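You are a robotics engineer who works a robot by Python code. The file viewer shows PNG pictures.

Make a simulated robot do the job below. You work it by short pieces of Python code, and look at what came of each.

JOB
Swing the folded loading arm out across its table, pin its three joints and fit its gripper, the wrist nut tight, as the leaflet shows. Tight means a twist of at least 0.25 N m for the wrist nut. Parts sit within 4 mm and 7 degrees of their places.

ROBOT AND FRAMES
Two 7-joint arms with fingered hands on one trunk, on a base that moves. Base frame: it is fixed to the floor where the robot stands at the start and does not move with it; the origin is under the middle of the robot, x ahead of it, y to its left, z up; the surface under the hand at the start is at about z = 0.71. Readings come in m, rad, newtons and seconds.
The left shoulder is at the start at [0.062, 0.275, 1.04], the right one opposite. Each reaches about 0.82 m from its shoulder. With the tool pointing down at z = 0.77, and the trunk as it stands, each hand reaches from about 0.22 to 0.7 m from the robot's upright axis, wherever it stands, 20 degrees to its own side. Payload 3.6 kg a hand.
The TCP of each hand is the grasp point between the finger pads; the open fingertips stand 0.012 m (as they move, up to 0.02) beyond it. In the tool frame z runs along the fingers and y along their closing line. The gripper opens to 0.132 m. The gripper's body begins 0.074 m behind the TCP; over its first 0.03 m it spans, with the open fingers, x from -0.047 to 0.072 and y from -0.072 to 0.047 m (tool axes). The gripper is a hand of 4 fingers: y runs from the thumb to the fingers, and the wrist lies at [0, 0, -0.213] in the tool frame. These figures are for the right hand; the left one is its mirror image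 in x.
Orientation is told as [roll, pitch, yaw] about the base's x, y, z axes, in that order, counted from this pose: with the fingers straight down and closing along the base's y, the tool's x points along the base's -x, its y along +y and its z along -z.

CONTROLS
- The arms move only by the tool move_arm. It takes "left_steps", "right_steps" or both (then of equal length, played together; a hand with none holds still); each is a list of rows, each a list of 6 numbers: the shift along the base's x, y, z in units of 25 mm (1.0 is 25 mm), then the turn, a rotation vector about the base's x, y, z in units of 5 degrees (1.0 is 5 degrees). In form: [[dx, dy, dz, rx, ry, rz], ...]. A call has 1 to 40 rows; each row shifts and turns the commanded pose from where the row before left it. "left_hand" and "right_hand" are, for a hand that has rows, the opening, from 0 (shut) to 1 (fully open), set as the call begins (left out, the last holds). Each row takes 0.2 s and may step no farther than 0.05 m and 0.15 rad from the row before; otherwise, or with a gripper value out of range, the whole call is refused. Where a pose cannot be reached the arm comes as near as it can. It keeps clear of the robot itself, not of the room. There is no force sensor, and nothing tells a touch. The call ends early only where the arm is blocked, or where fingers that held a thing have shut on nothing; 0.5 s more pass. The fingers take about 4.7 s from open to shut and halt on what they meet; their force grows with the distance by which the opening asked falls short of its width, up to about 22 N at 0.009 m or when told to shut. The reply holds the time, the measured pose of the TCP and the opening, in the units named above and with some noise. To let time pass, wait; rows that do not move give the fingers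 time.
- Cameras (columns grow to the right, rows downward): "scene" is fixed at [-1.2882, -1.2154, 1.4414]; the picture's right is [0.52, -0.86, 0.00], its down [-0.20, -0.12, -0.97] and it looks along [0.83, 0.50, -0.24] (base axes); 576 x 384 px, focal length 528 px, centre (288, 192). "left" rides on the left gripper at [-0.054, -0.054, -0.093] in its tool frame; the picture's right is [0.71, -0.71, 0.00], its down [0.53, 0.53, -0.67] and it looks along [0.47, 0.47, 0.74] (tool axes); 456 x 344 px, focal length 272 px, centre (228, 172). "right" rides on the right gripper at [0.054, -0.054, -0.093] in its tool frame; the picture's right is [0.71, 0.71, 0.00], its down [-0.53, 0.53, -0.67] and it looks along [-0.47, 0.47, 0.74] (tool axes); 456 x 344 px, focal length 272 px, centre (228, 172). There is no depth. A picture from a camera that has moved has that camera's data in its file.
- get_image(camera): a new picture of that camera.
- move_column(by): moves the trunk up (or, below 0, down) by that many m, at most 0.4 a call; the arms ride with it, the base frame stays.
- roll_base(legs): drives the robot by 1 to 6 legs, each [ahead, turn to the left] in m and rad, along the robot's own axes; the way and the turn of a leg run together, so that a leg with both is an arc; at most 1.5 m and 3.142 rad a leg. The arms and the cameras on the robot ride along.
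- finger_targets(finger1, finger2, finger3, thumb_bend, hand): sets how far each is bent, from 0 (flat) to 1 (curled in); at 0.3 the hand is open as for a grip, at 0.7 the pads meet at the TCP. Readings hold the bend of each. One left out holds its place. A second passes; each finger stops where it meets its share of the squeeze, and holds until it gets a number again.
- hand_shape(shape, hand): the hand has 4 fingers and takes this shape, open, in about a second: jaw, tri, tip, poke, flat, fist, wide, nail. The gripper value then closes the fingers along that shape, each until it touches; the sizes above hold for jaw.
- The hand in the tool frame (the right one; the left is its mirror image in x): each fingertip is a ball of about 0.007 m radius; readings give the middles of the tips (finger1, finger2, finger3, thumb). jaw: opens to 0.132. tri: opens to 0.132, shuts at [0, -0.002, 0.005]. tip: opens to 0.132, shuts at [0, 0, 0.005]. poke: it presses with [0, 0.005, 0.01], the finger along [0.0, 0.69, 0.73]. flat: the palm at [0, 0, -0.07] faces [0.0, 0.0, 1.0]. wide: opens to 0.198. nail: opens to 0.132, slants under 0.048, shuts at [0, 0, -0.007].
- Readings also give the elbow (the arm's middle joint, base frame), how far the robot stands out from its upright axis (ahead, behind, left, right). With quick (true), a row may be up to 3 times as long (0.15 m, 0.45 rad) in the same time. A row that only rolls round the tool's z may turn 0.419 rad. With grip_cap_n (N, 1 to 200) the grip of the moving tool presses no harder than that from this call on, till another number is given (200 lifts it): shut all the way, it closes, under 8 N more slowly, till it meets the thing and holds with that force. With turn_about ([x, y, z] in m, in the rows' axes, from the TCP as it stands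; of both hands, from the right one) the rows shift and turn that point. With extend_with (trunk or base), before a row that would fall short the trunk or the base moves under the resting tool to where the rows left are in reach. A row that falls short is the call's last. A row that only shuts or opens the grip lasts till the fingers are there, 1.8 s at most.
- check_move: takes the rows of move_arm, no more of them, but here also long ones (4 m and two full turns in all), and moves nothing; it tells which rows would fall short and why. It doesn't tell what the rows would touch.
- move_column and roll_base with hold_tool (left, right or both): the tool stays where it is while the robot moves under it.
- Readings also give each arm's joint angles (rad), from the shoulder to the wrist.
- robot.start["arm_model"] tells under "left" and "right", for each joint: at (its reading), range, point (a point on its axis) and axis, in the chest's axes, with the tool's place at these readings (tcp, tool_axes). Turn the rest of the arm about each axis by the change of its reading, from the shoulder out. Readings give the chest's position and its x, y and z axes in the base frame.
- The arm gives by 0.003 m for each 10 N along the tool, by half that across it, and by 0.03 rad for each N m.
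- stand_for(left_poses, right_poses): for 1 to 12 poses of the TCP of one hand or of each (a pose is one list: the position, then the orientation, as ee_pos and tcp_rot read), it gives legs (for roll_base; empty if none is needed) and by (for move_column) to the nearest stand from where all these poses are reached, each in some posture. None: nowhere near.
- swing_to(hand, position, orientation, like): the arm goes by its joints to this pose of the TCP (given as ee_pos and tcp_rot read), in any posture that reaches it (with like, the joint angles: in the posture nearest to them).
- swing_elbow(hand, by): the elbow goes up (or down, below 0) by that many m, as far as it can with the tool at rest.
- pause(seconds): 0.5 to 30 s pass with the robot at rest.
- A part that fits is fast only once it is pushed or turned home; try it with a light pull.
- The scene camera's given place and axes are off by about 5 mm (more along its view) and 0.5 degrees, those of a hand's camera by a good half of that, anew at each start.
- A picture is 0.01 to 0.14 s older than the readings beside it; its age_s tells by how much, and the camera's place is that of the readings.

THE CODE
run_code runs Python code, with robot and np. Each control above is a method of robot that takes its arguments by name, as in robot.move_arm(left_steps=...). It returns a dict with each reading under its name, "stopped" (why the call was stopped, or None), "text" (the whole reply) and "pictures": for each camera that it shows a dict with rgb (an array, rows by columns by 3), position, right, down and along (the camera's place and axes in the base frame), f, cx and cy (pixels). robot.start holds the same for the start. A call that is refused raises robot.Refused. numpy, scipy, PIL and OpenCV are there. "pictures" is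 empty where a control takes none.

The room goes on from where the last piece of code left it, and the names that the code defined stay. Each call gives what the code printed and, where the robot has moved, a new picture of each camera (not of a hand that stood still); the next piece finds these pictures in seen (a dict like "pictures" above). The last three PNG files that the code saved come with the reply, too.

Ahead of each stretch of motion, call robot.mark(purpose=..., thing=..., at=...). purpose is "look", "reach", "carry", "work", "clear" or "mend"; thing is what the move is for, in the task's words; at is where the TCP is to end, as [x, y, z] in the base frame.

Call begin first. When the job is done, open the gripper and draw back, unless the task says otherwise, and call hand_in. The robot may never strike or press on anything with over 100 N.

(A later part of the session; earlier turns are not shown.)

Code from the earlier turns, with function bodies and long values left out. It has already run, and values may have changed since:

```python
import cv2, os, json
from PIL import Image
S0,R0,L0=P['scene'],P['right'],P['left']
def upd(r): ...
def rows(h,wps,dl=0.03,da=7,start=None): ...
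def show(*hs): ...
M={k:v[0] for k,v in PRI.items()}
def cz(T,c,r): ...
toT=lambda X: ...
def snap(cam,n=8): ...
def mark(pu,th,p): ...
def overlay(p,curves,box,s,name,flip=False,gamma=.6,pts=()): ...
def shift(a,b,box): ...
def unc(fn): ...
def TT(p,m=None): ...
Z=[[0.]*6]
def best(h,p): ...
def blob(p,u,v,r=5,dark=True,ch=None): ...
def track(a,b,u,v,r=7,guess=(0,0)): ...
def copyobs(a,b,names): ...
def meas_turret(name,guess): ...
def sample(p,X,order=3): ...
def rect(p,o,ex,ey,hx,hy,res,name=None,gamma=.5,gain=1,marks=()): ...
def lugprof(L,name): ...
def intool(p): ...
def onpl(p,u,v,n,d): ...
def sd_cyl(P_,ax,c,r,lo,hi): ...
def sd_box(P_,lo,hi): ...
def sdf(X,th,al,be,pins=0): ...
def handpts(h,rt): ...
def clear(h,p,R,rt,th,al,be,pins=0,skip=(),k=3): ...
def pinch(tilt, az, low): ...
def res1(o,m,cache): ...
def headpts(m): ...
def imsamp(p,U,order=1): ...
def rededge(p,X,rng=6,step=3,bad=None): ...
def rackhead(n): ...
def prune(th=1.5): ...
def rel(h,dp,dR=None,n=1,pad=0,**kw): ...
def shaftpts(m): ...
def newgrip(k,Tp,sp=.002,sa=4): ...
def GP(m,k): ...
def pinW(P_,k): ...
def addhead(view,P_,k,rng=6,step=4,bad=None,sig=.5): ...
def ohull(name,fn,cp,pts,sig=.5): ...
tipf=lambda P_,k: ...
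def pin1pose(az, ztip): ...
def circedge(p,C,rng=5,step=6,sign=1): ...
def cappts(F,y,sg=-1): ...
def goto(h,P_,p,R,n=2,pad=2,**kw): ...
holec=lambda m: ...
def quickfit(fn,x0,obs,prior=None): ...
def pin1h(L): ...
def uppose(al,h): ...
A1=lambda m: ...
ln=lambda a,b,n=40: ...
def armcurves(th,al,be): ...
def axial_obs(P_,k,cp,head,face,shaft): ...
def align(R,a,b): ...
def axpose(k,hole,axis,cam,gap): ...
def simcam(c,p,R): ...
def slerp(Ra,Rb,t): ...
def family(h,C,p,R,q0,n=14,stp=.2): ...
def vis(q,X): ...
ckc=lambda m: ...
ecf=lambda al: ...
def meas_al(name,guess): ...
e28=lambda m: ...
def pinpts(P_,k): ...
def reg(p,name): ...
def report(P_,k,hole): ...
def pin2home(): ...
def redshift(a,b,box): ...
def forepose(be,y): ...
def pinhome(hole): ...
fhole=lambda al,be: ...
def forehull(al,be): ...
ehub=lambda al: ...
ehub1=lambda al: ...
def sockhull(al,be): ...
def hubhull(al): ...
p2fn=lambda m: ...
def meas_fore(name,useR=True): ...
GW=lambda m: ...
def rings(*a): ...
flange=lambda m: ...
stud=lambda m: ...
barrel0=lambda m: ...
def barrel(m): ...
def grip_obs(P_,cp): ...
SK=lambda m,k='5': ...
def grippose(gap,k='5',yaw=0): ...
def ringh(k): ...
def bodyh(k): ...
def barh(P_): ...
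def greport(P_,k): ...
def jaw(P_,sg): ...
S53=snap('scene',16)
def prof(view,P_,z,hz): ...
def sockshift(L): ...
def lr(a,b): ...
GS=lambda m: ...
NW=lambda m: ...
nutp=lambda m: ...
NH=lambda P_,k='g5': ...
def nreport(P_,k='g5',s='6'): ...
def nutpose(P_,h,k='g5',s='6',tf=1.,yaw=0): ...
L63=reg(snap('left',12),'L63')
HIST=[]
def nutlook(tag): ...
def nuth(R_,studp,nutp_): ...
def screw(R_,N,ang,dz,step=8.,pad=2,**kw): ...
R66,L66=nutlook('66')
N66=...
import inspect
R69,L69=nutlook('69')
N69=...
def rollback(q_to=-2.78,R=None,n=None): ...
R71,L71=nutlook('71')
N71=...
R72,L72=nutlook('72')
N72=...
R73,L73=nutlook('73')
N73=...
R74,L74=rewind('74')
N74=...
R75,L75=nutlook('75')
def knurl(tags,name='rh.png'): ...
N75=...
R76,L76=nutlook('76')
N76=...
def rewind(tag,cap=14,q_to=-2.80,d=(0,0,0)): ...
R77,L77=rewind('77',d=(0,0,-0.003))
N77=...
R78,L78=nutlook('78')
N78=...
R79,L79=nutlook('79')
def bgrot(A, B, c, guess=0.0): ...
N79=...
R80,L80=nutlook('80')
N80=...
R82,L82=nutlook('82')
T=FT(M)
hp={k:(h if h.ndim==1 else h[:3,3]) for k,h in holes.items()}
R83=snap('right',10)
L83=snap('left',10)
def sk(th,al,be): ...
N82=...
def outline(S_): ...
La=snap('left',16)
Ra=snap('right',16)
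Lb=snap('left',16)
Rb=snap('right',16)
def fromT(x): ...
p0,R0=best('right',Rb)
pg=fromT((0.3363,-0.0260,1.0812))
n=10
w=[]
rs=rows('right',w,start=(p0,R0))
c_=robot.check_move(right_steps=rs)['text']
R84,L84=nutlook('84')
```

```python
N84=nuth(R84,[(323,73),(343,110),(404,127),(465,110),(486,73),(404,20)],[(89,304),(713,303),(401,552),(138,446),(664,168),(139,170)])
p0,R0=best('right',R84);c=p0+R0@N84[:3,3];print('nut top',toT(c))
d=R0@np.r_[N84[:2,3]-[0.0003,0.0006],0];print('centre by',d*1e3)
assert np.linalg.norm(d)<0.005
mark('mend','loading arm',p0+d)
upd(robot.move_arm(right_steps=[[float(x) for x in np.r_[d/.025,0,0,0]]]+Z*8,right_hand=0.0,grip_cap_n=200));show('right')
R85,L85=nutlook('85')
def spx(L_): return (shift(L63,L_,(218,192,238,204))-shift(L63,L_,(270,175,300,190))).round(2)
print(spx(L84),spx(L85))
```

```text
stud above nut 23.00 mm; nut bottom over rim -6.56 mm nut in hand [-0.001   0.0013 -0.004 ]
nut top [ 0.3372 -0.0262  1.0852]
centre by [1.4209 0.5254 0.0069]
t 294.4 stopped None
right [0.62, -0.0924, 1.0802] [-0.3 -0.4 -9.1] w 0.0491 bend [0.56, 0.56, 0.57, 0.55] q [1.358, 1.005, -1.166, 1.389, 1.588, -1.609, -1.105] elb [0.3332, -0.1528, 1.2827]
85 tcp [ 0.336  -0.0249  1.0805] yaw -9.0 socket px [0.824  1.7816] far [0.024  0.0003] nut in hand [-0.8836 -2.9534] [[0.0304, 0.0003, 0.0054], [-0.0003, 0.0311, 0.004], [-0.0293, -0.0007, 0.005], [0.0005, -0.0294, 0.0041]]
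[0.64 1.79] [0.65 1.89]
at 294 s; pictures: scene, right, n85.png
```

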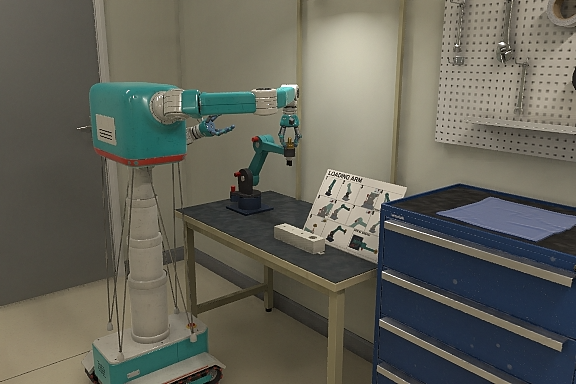

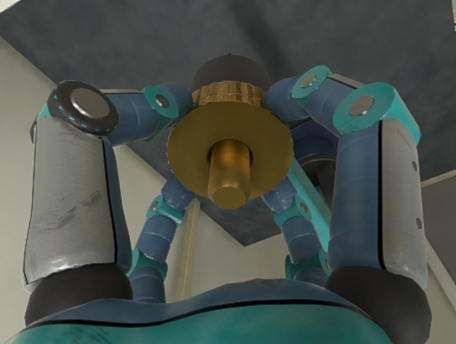

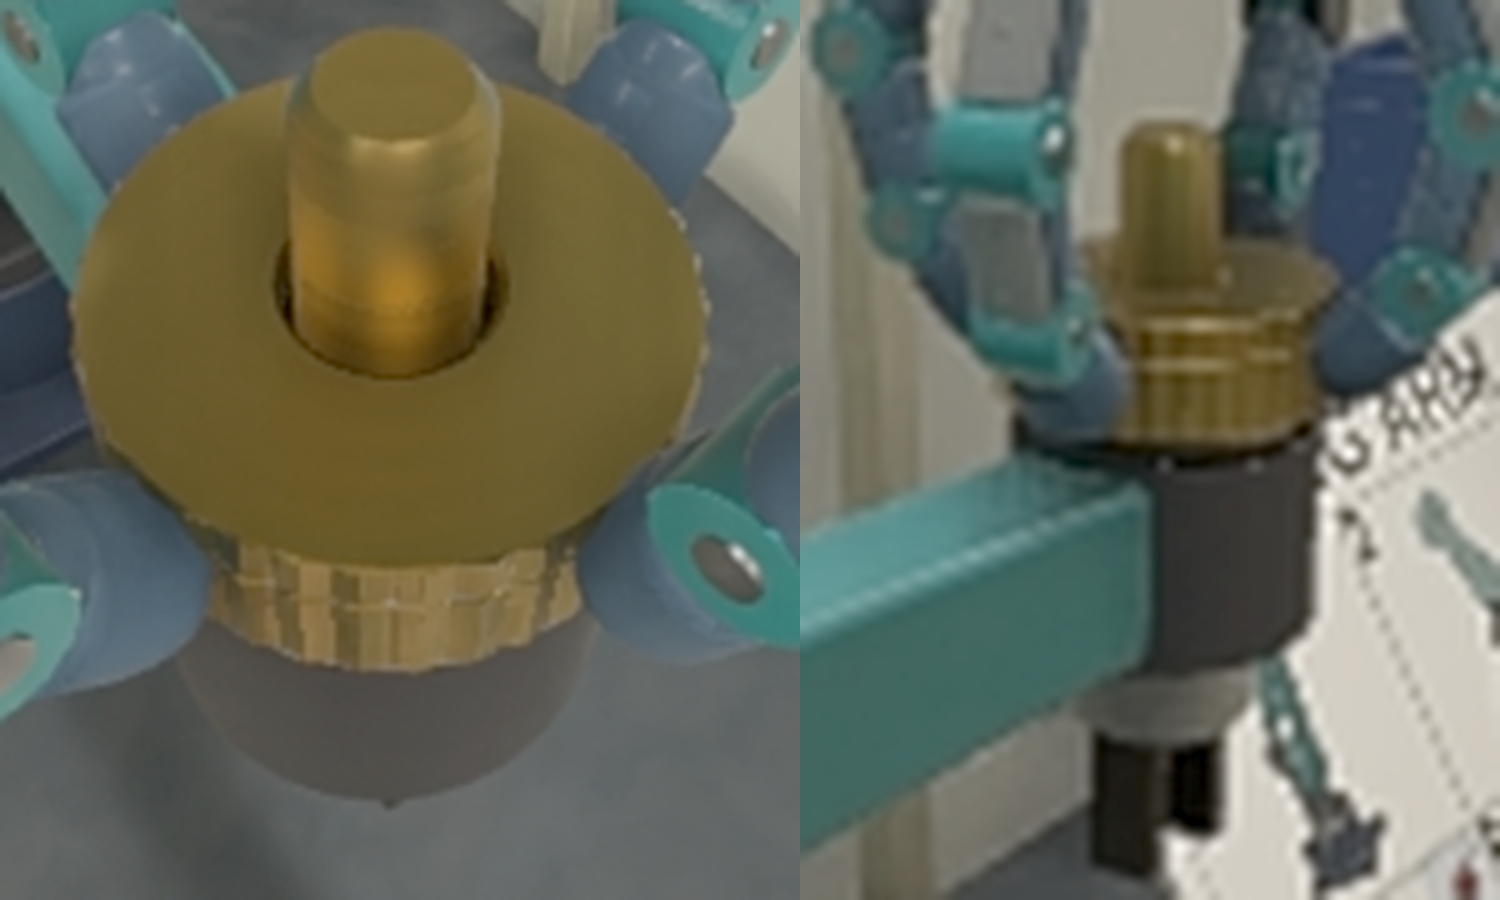

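```python
p0,R0=best('right',R85);d=T[:3,:3]@np.array([-0.0010,0.0023,0.0060])
mark('mend','loading arm',p0+d)
rel('right',d,n=4,pad=1)
R86,L86=nutlook('86');print(spx(L86))
overlay(L86,outline(sk(0,55,0)),(195,130,260,200),12,'ol.png',False,.7)
```

```text
t 295.5 stopped None
right [0.6206, -0.0933, 1.0838] [-0.3 -0.4 -8.9] w 0.0488 bend [0.56, 0.56, 0.57, 0.55] q [1.365, 1.0, -1.164, 1.379, 1.588, -1.616, -1.11] elb [0.3329, -0.1517, 1.2861]
86 tcp [ 0.3364 -0.0235  1.0826] yaw -8.9 socket px [-0.0252  0.3865] far [ 0.1496 -0.0608] nut in hand [-0.2361 -2.7499] [[0.0304, 0.0003, 0.0054], [-0.0001, 0.0313, 0.0057], [-0.0293, -0.0007, 0.005], [0.0005, -0.0294, 0.0041]]
[0.08 0.41]
at 296 s; pictures: scene, n86.png, ol.png
```

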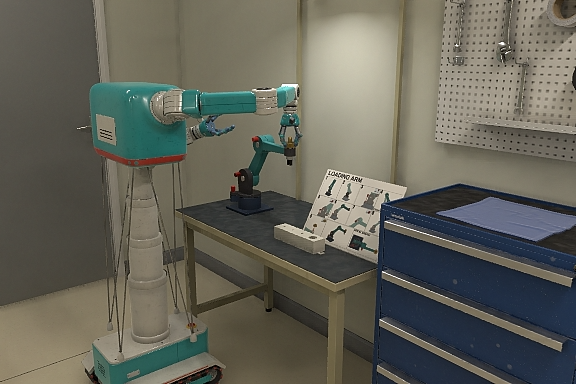

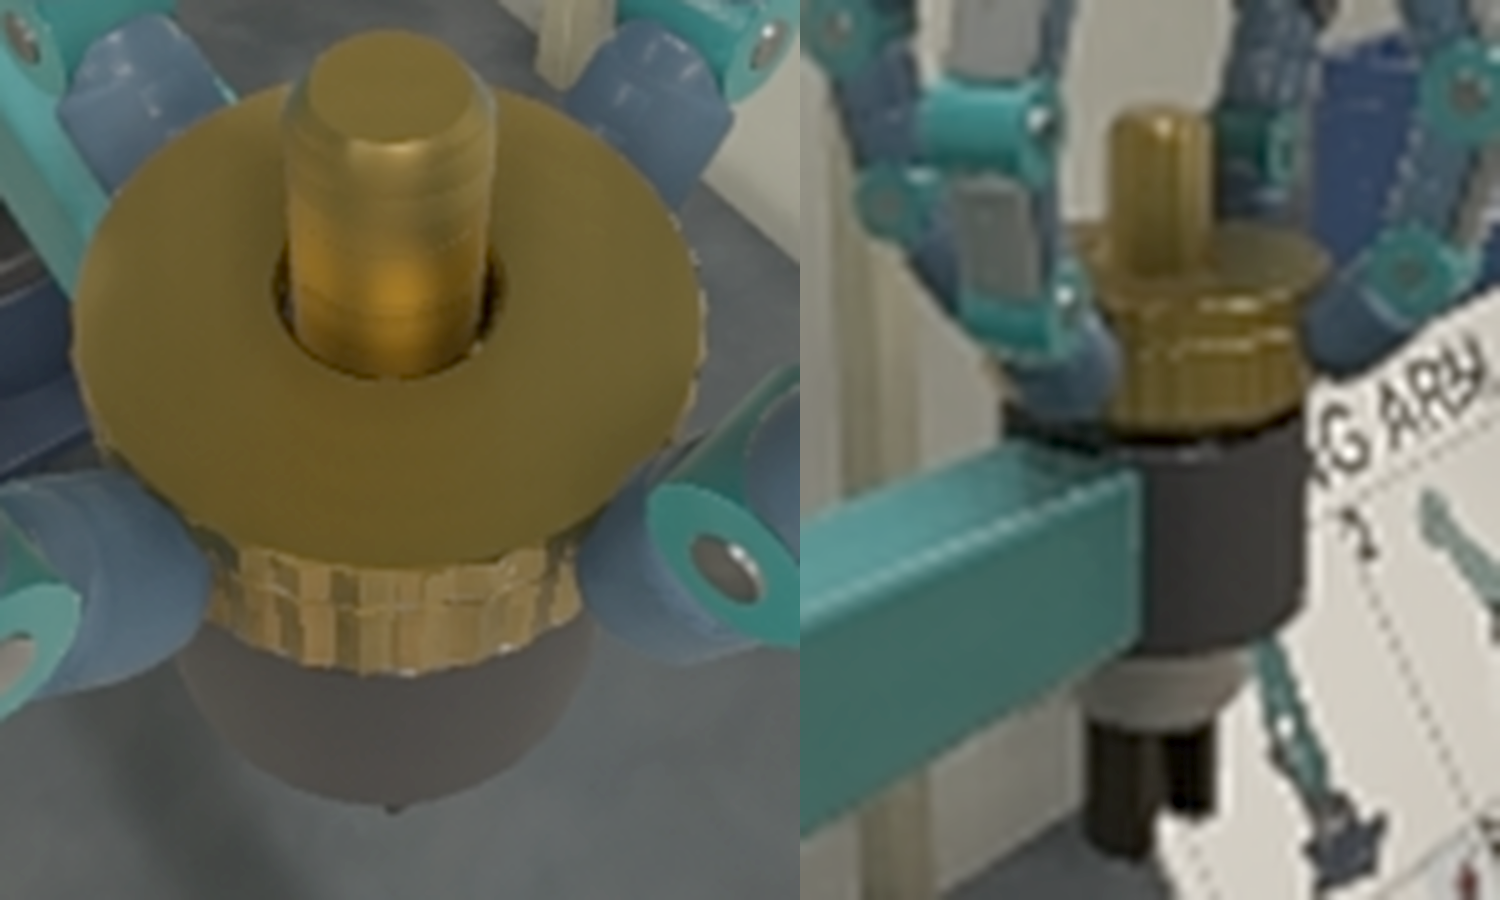

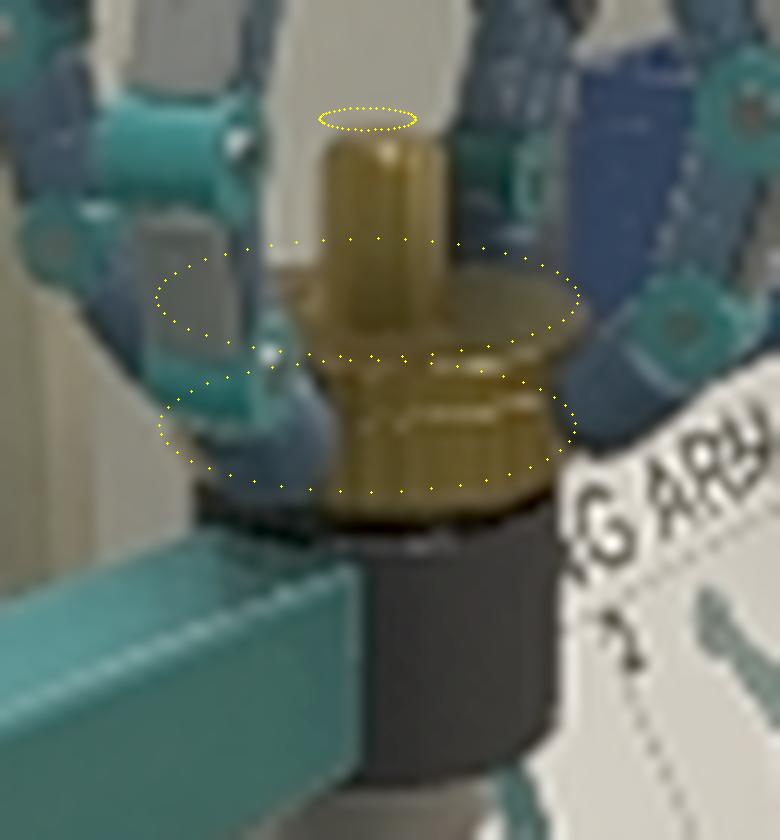

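```python
p0,R0=best('right',R86);d=T[:3,:3]@np.array([-0.0004,0.0006,0.0022])
mark('mend','loading arm',p0+d)
rel('right',d,n=2,pad=1)
R87=snap('right',6);L87=snap('left',10);print(spx(L87))
mark('clear','wrist nut',p0+d)
upd(robot.move_arm(right_steps=Z,right_hand=0.62));show('right')
R88,L88=nutlook('88');print(spx(L88))
overlay(L88,outline(sk(0,55,0)),(195,130,260,200),12,'ol.png',False,.7);knurl(['84','88'])
```

```text
t 296.2 stopped None
right [0.6213, -0.0925, 1.0872] [-0.5 -0.4 -8.9] w 0.0487 bend [0.56, 0.56, 0.57, 0.55] q [1.372, 0.998, -1.162, 1.375, 1.588, -1.621, -1.11] elb [0.3354, -0.1469, 1.2821]
[-0.19 -1.3 ]
t 298.4 stopped None
right [0.62, -0.0927, 1.0907] [-0.3 -0.6 -8.7] w 0.0809 bend [0.45, 0.46, 0.45, 0.45] q [1.374, 1.0, -1.159, 1.374, 1.593, -1.625, -1.115] elb [0.3341, -0.1515, 1.2836]
88 tcp [ 0.3353 -0.0235  1.0898] yaw -8.7 socket px [-0.5222 -1.3585] far [-0.0501  0.1806] nut in hand [ -0.7027 -13.002 ] [[0.0469, 0.0006, 0.0051], [-0.0001, 0.0467, 0.005], [-0.0478, 0.0001, 0.005], [-0.0003, -0.0479, 0.0047]]
[-0.28 -1.52]
at 298 s; pictures: scene, right, n88.png, ol.png, rh.png
```

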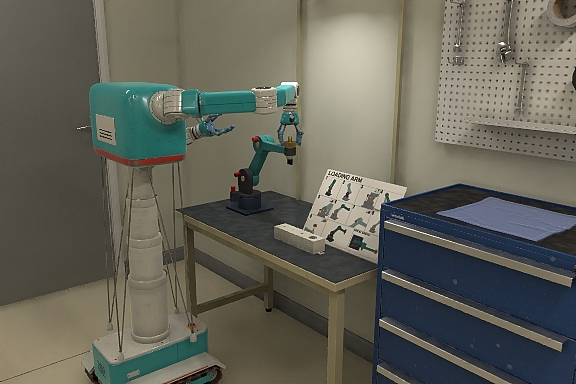

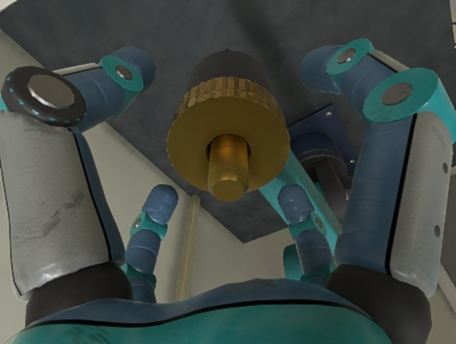

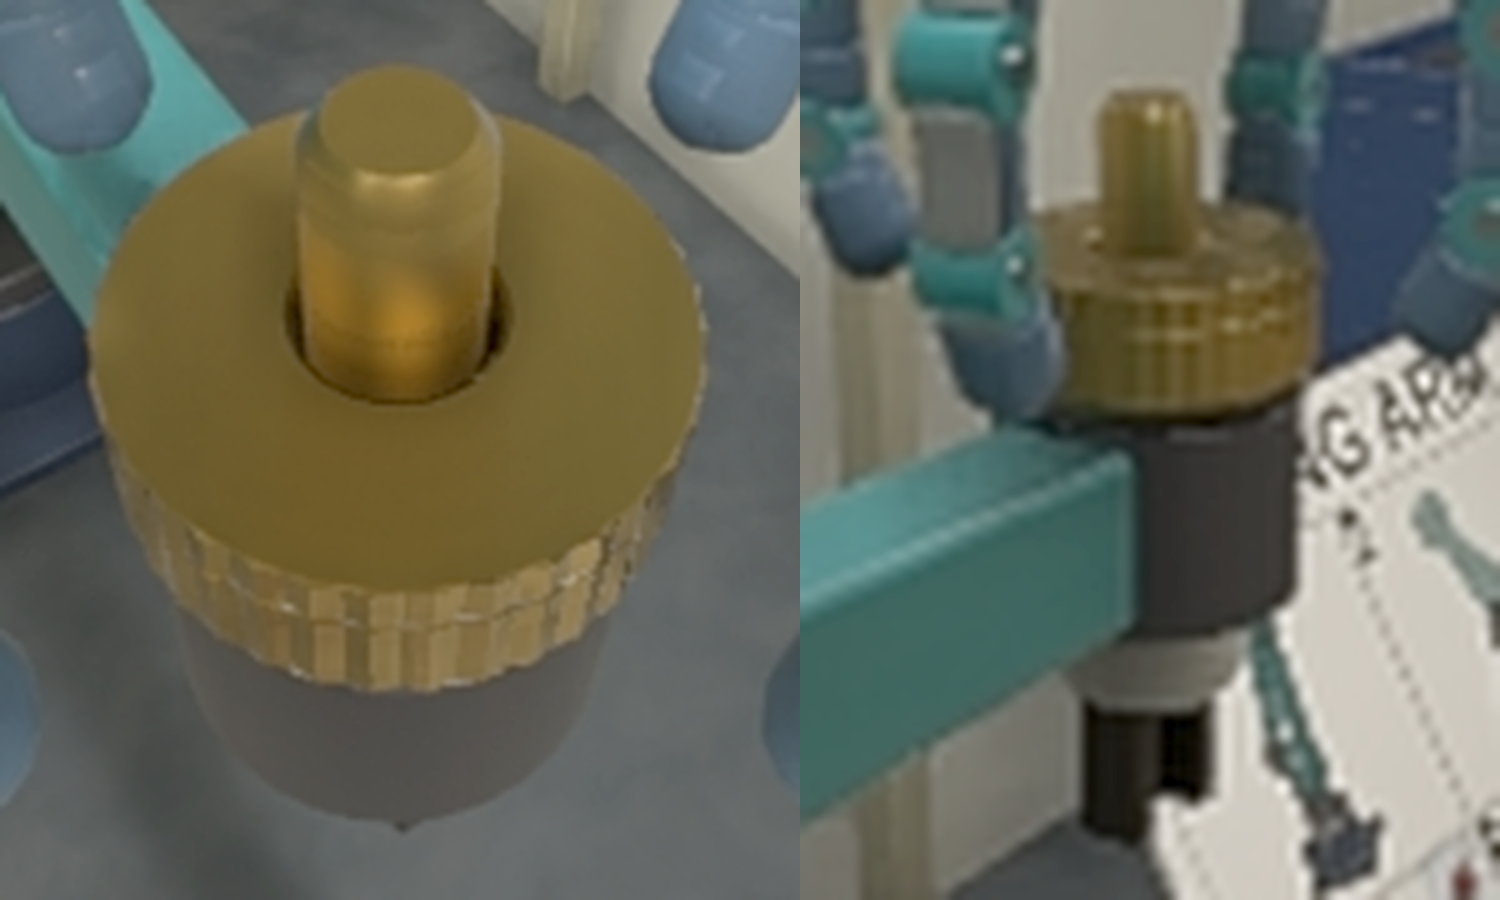

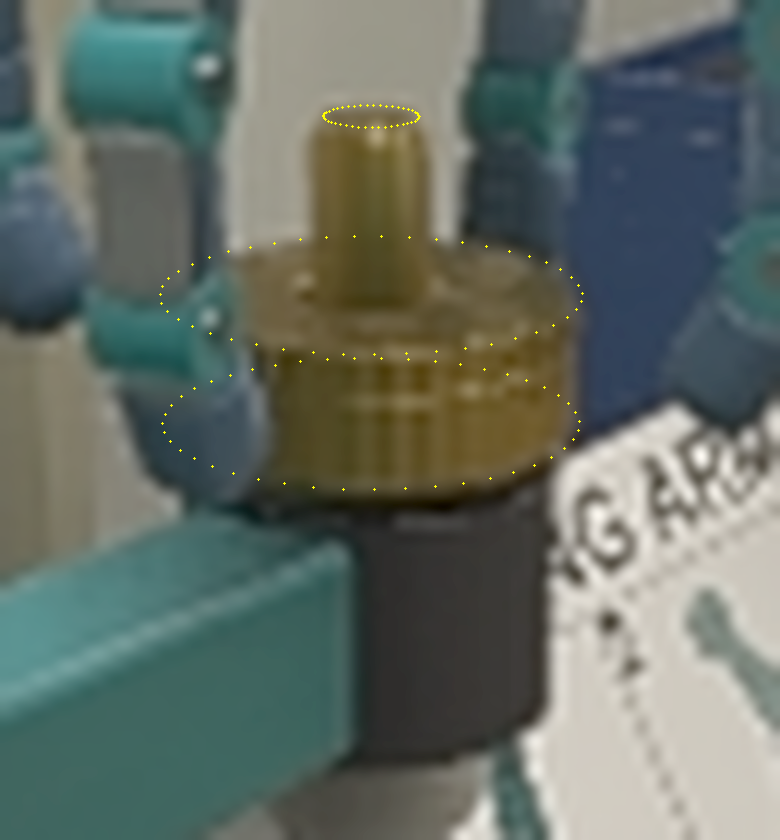

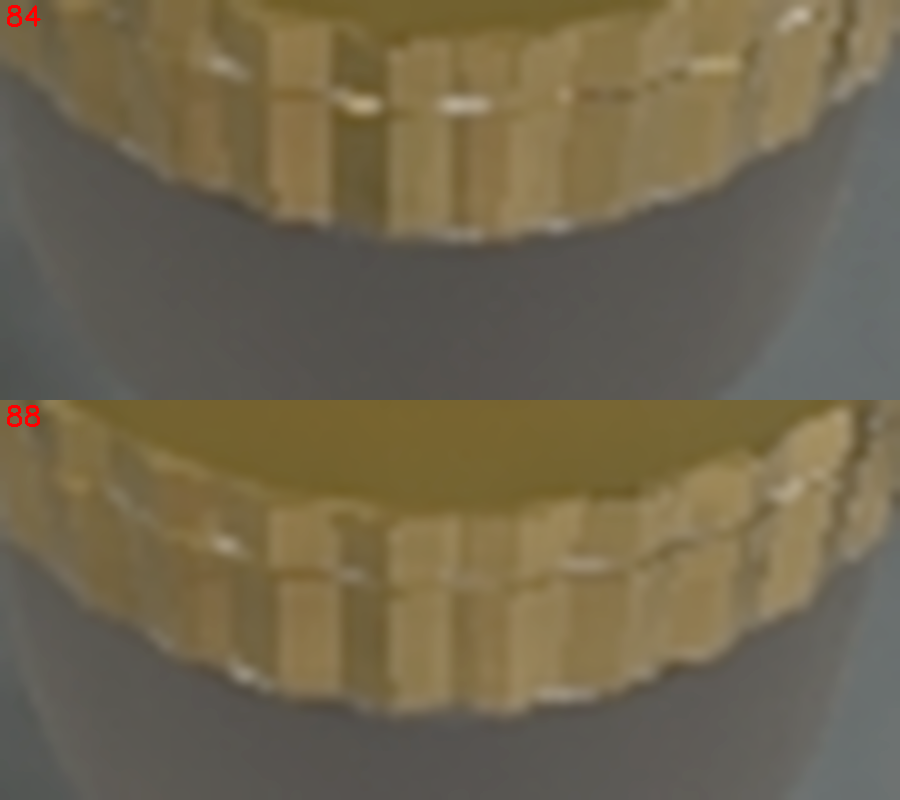

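```python
p0,R0=best('right',R88);pe=fromT((0.33,-0.19,1.17));n=10;w=[]
for i in range(1,n+1):
    t=i/n;up=min(1,t/0.6);up=up*up*(3-2*up);s=max(0,(t-0.35)/0.65);s=s*s*(3-2*s)
    w.append((p0+np.r_[(pe-p0)[:2]*s,(pe-p0)[2]*up],R0,1))
print([[round(float(np.linalg.norm((x[0]-p0)[:2])),3),round(float(x[0][2]),3)] for x in w])
rs=rows('right',w,start=(p0,R0));c_=robot.check_move(right_steps=rs)['text'];assert c_.startswith('every row')
mark('clear','wrist nut',pe)
upd(robot.move_arm(right_steps=rs));show('right')
R89=snap('right',10);L89=snap('left',10);S89=snap('scene',10);print(spx(L89))
overlay(R89,[pinhome(hp['2']),pinhome(hp['3'])],(195,165,295,280),9,'o89.png',True,.7)
overlay(L89,outline(sk(0,55,0)),(190,130,266,225),10,'ol.png',False,.7)
Image.fromarray(np.hstack([cv2.resize(S['rgb'][110:300,170:430],None,fx=3,fy=3,interpolation=cv2.INTER_LANCZOS4) for S in(S0,S89)])).save('ss.png')
for n_,b in (('pin1',(228,182,239,194)),('pin2',(231,169,243,179)),('pin3',(249,134,261,144)),('plate',(224,196,276,216))): print(n_,shift(S53,S89,b))
```

```text
[[0.0, 1.096], [0.0, 1.111], [0.0, 1.13], [0.003, 1.149], [0.023, 1.164], [0.055, 1.17], [0.093, 1.17], [0.129, 1.17], [0.156, 1.17], [0.167, 1.17]]
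t 300.8 stopped None
right [0.466, -0.0333, 1.1703] [-0.3 -0.6 -8.7] w 0.0809 bend [0.45, 0.46, 0.45, 0.45] q [1.396, 1.4, -1.005, 2.091, 1.855, -1.703, -0.733] elb [0.2272, -0.1886, 1.3365]
[-0.32 -1.55]
pin1 [-0.2154  0.1055]
pin2 [0.0278 0.1237]
pin3 [-0.0386  0.1722]
plate [-0.0058 -0.1194]
at 301 s; pictures: scene, right, o89.png, ol.png, ss.png
```

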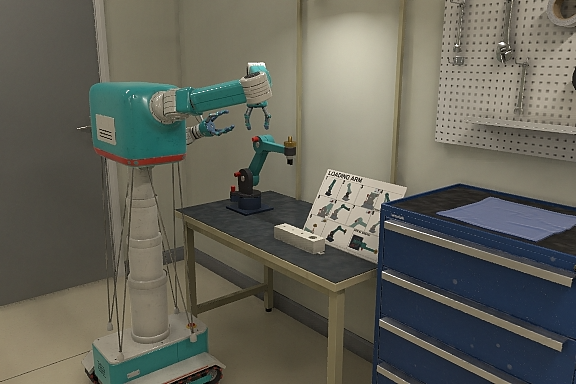

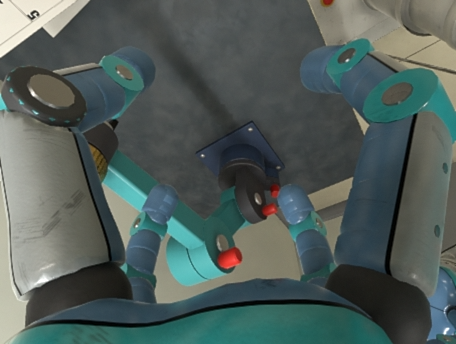

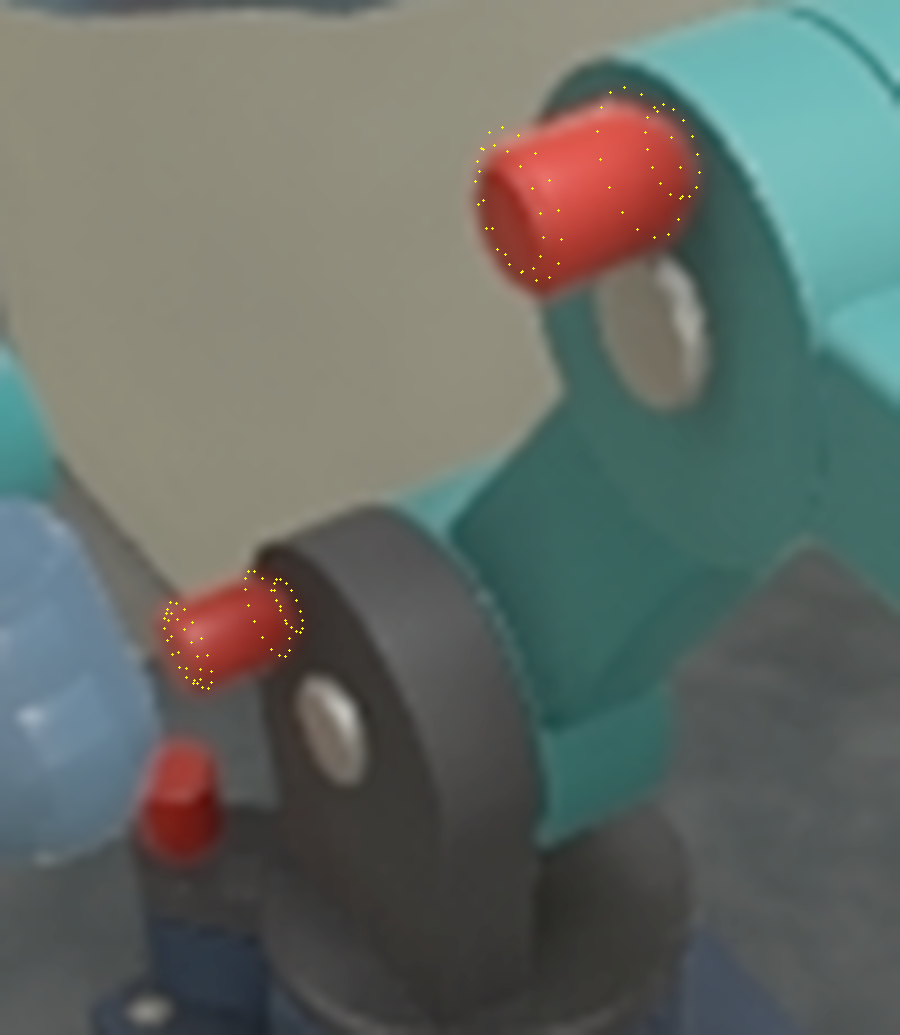

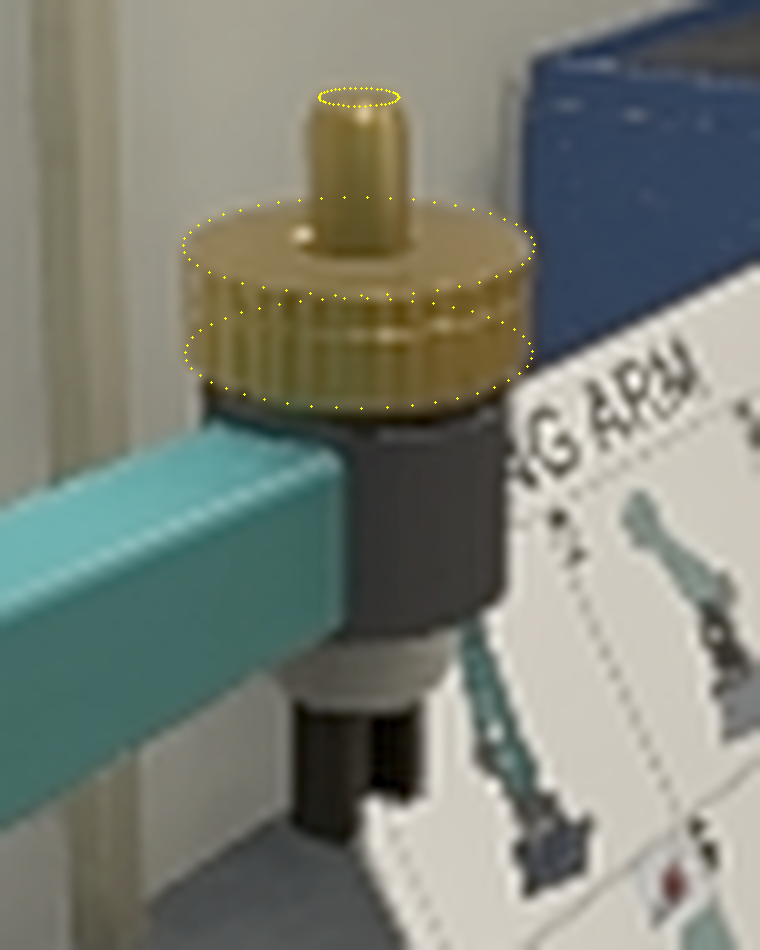

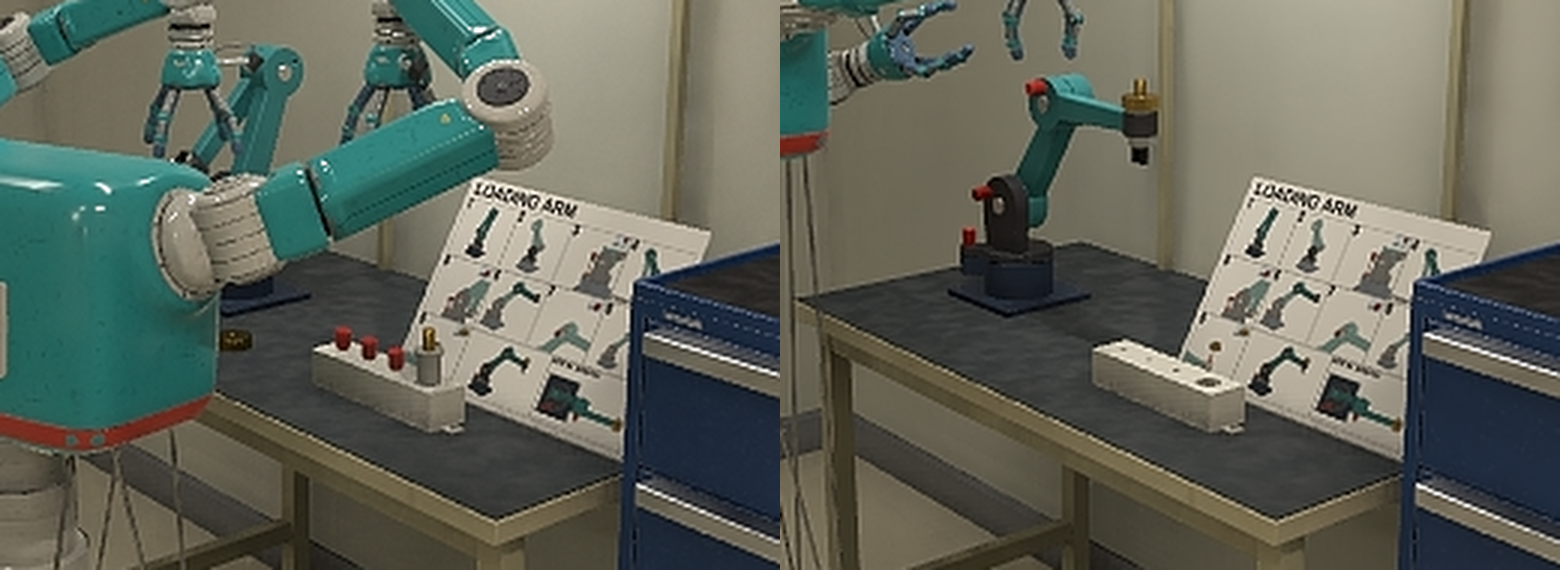

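Request:
hand_in()

```text
Handed in.
```

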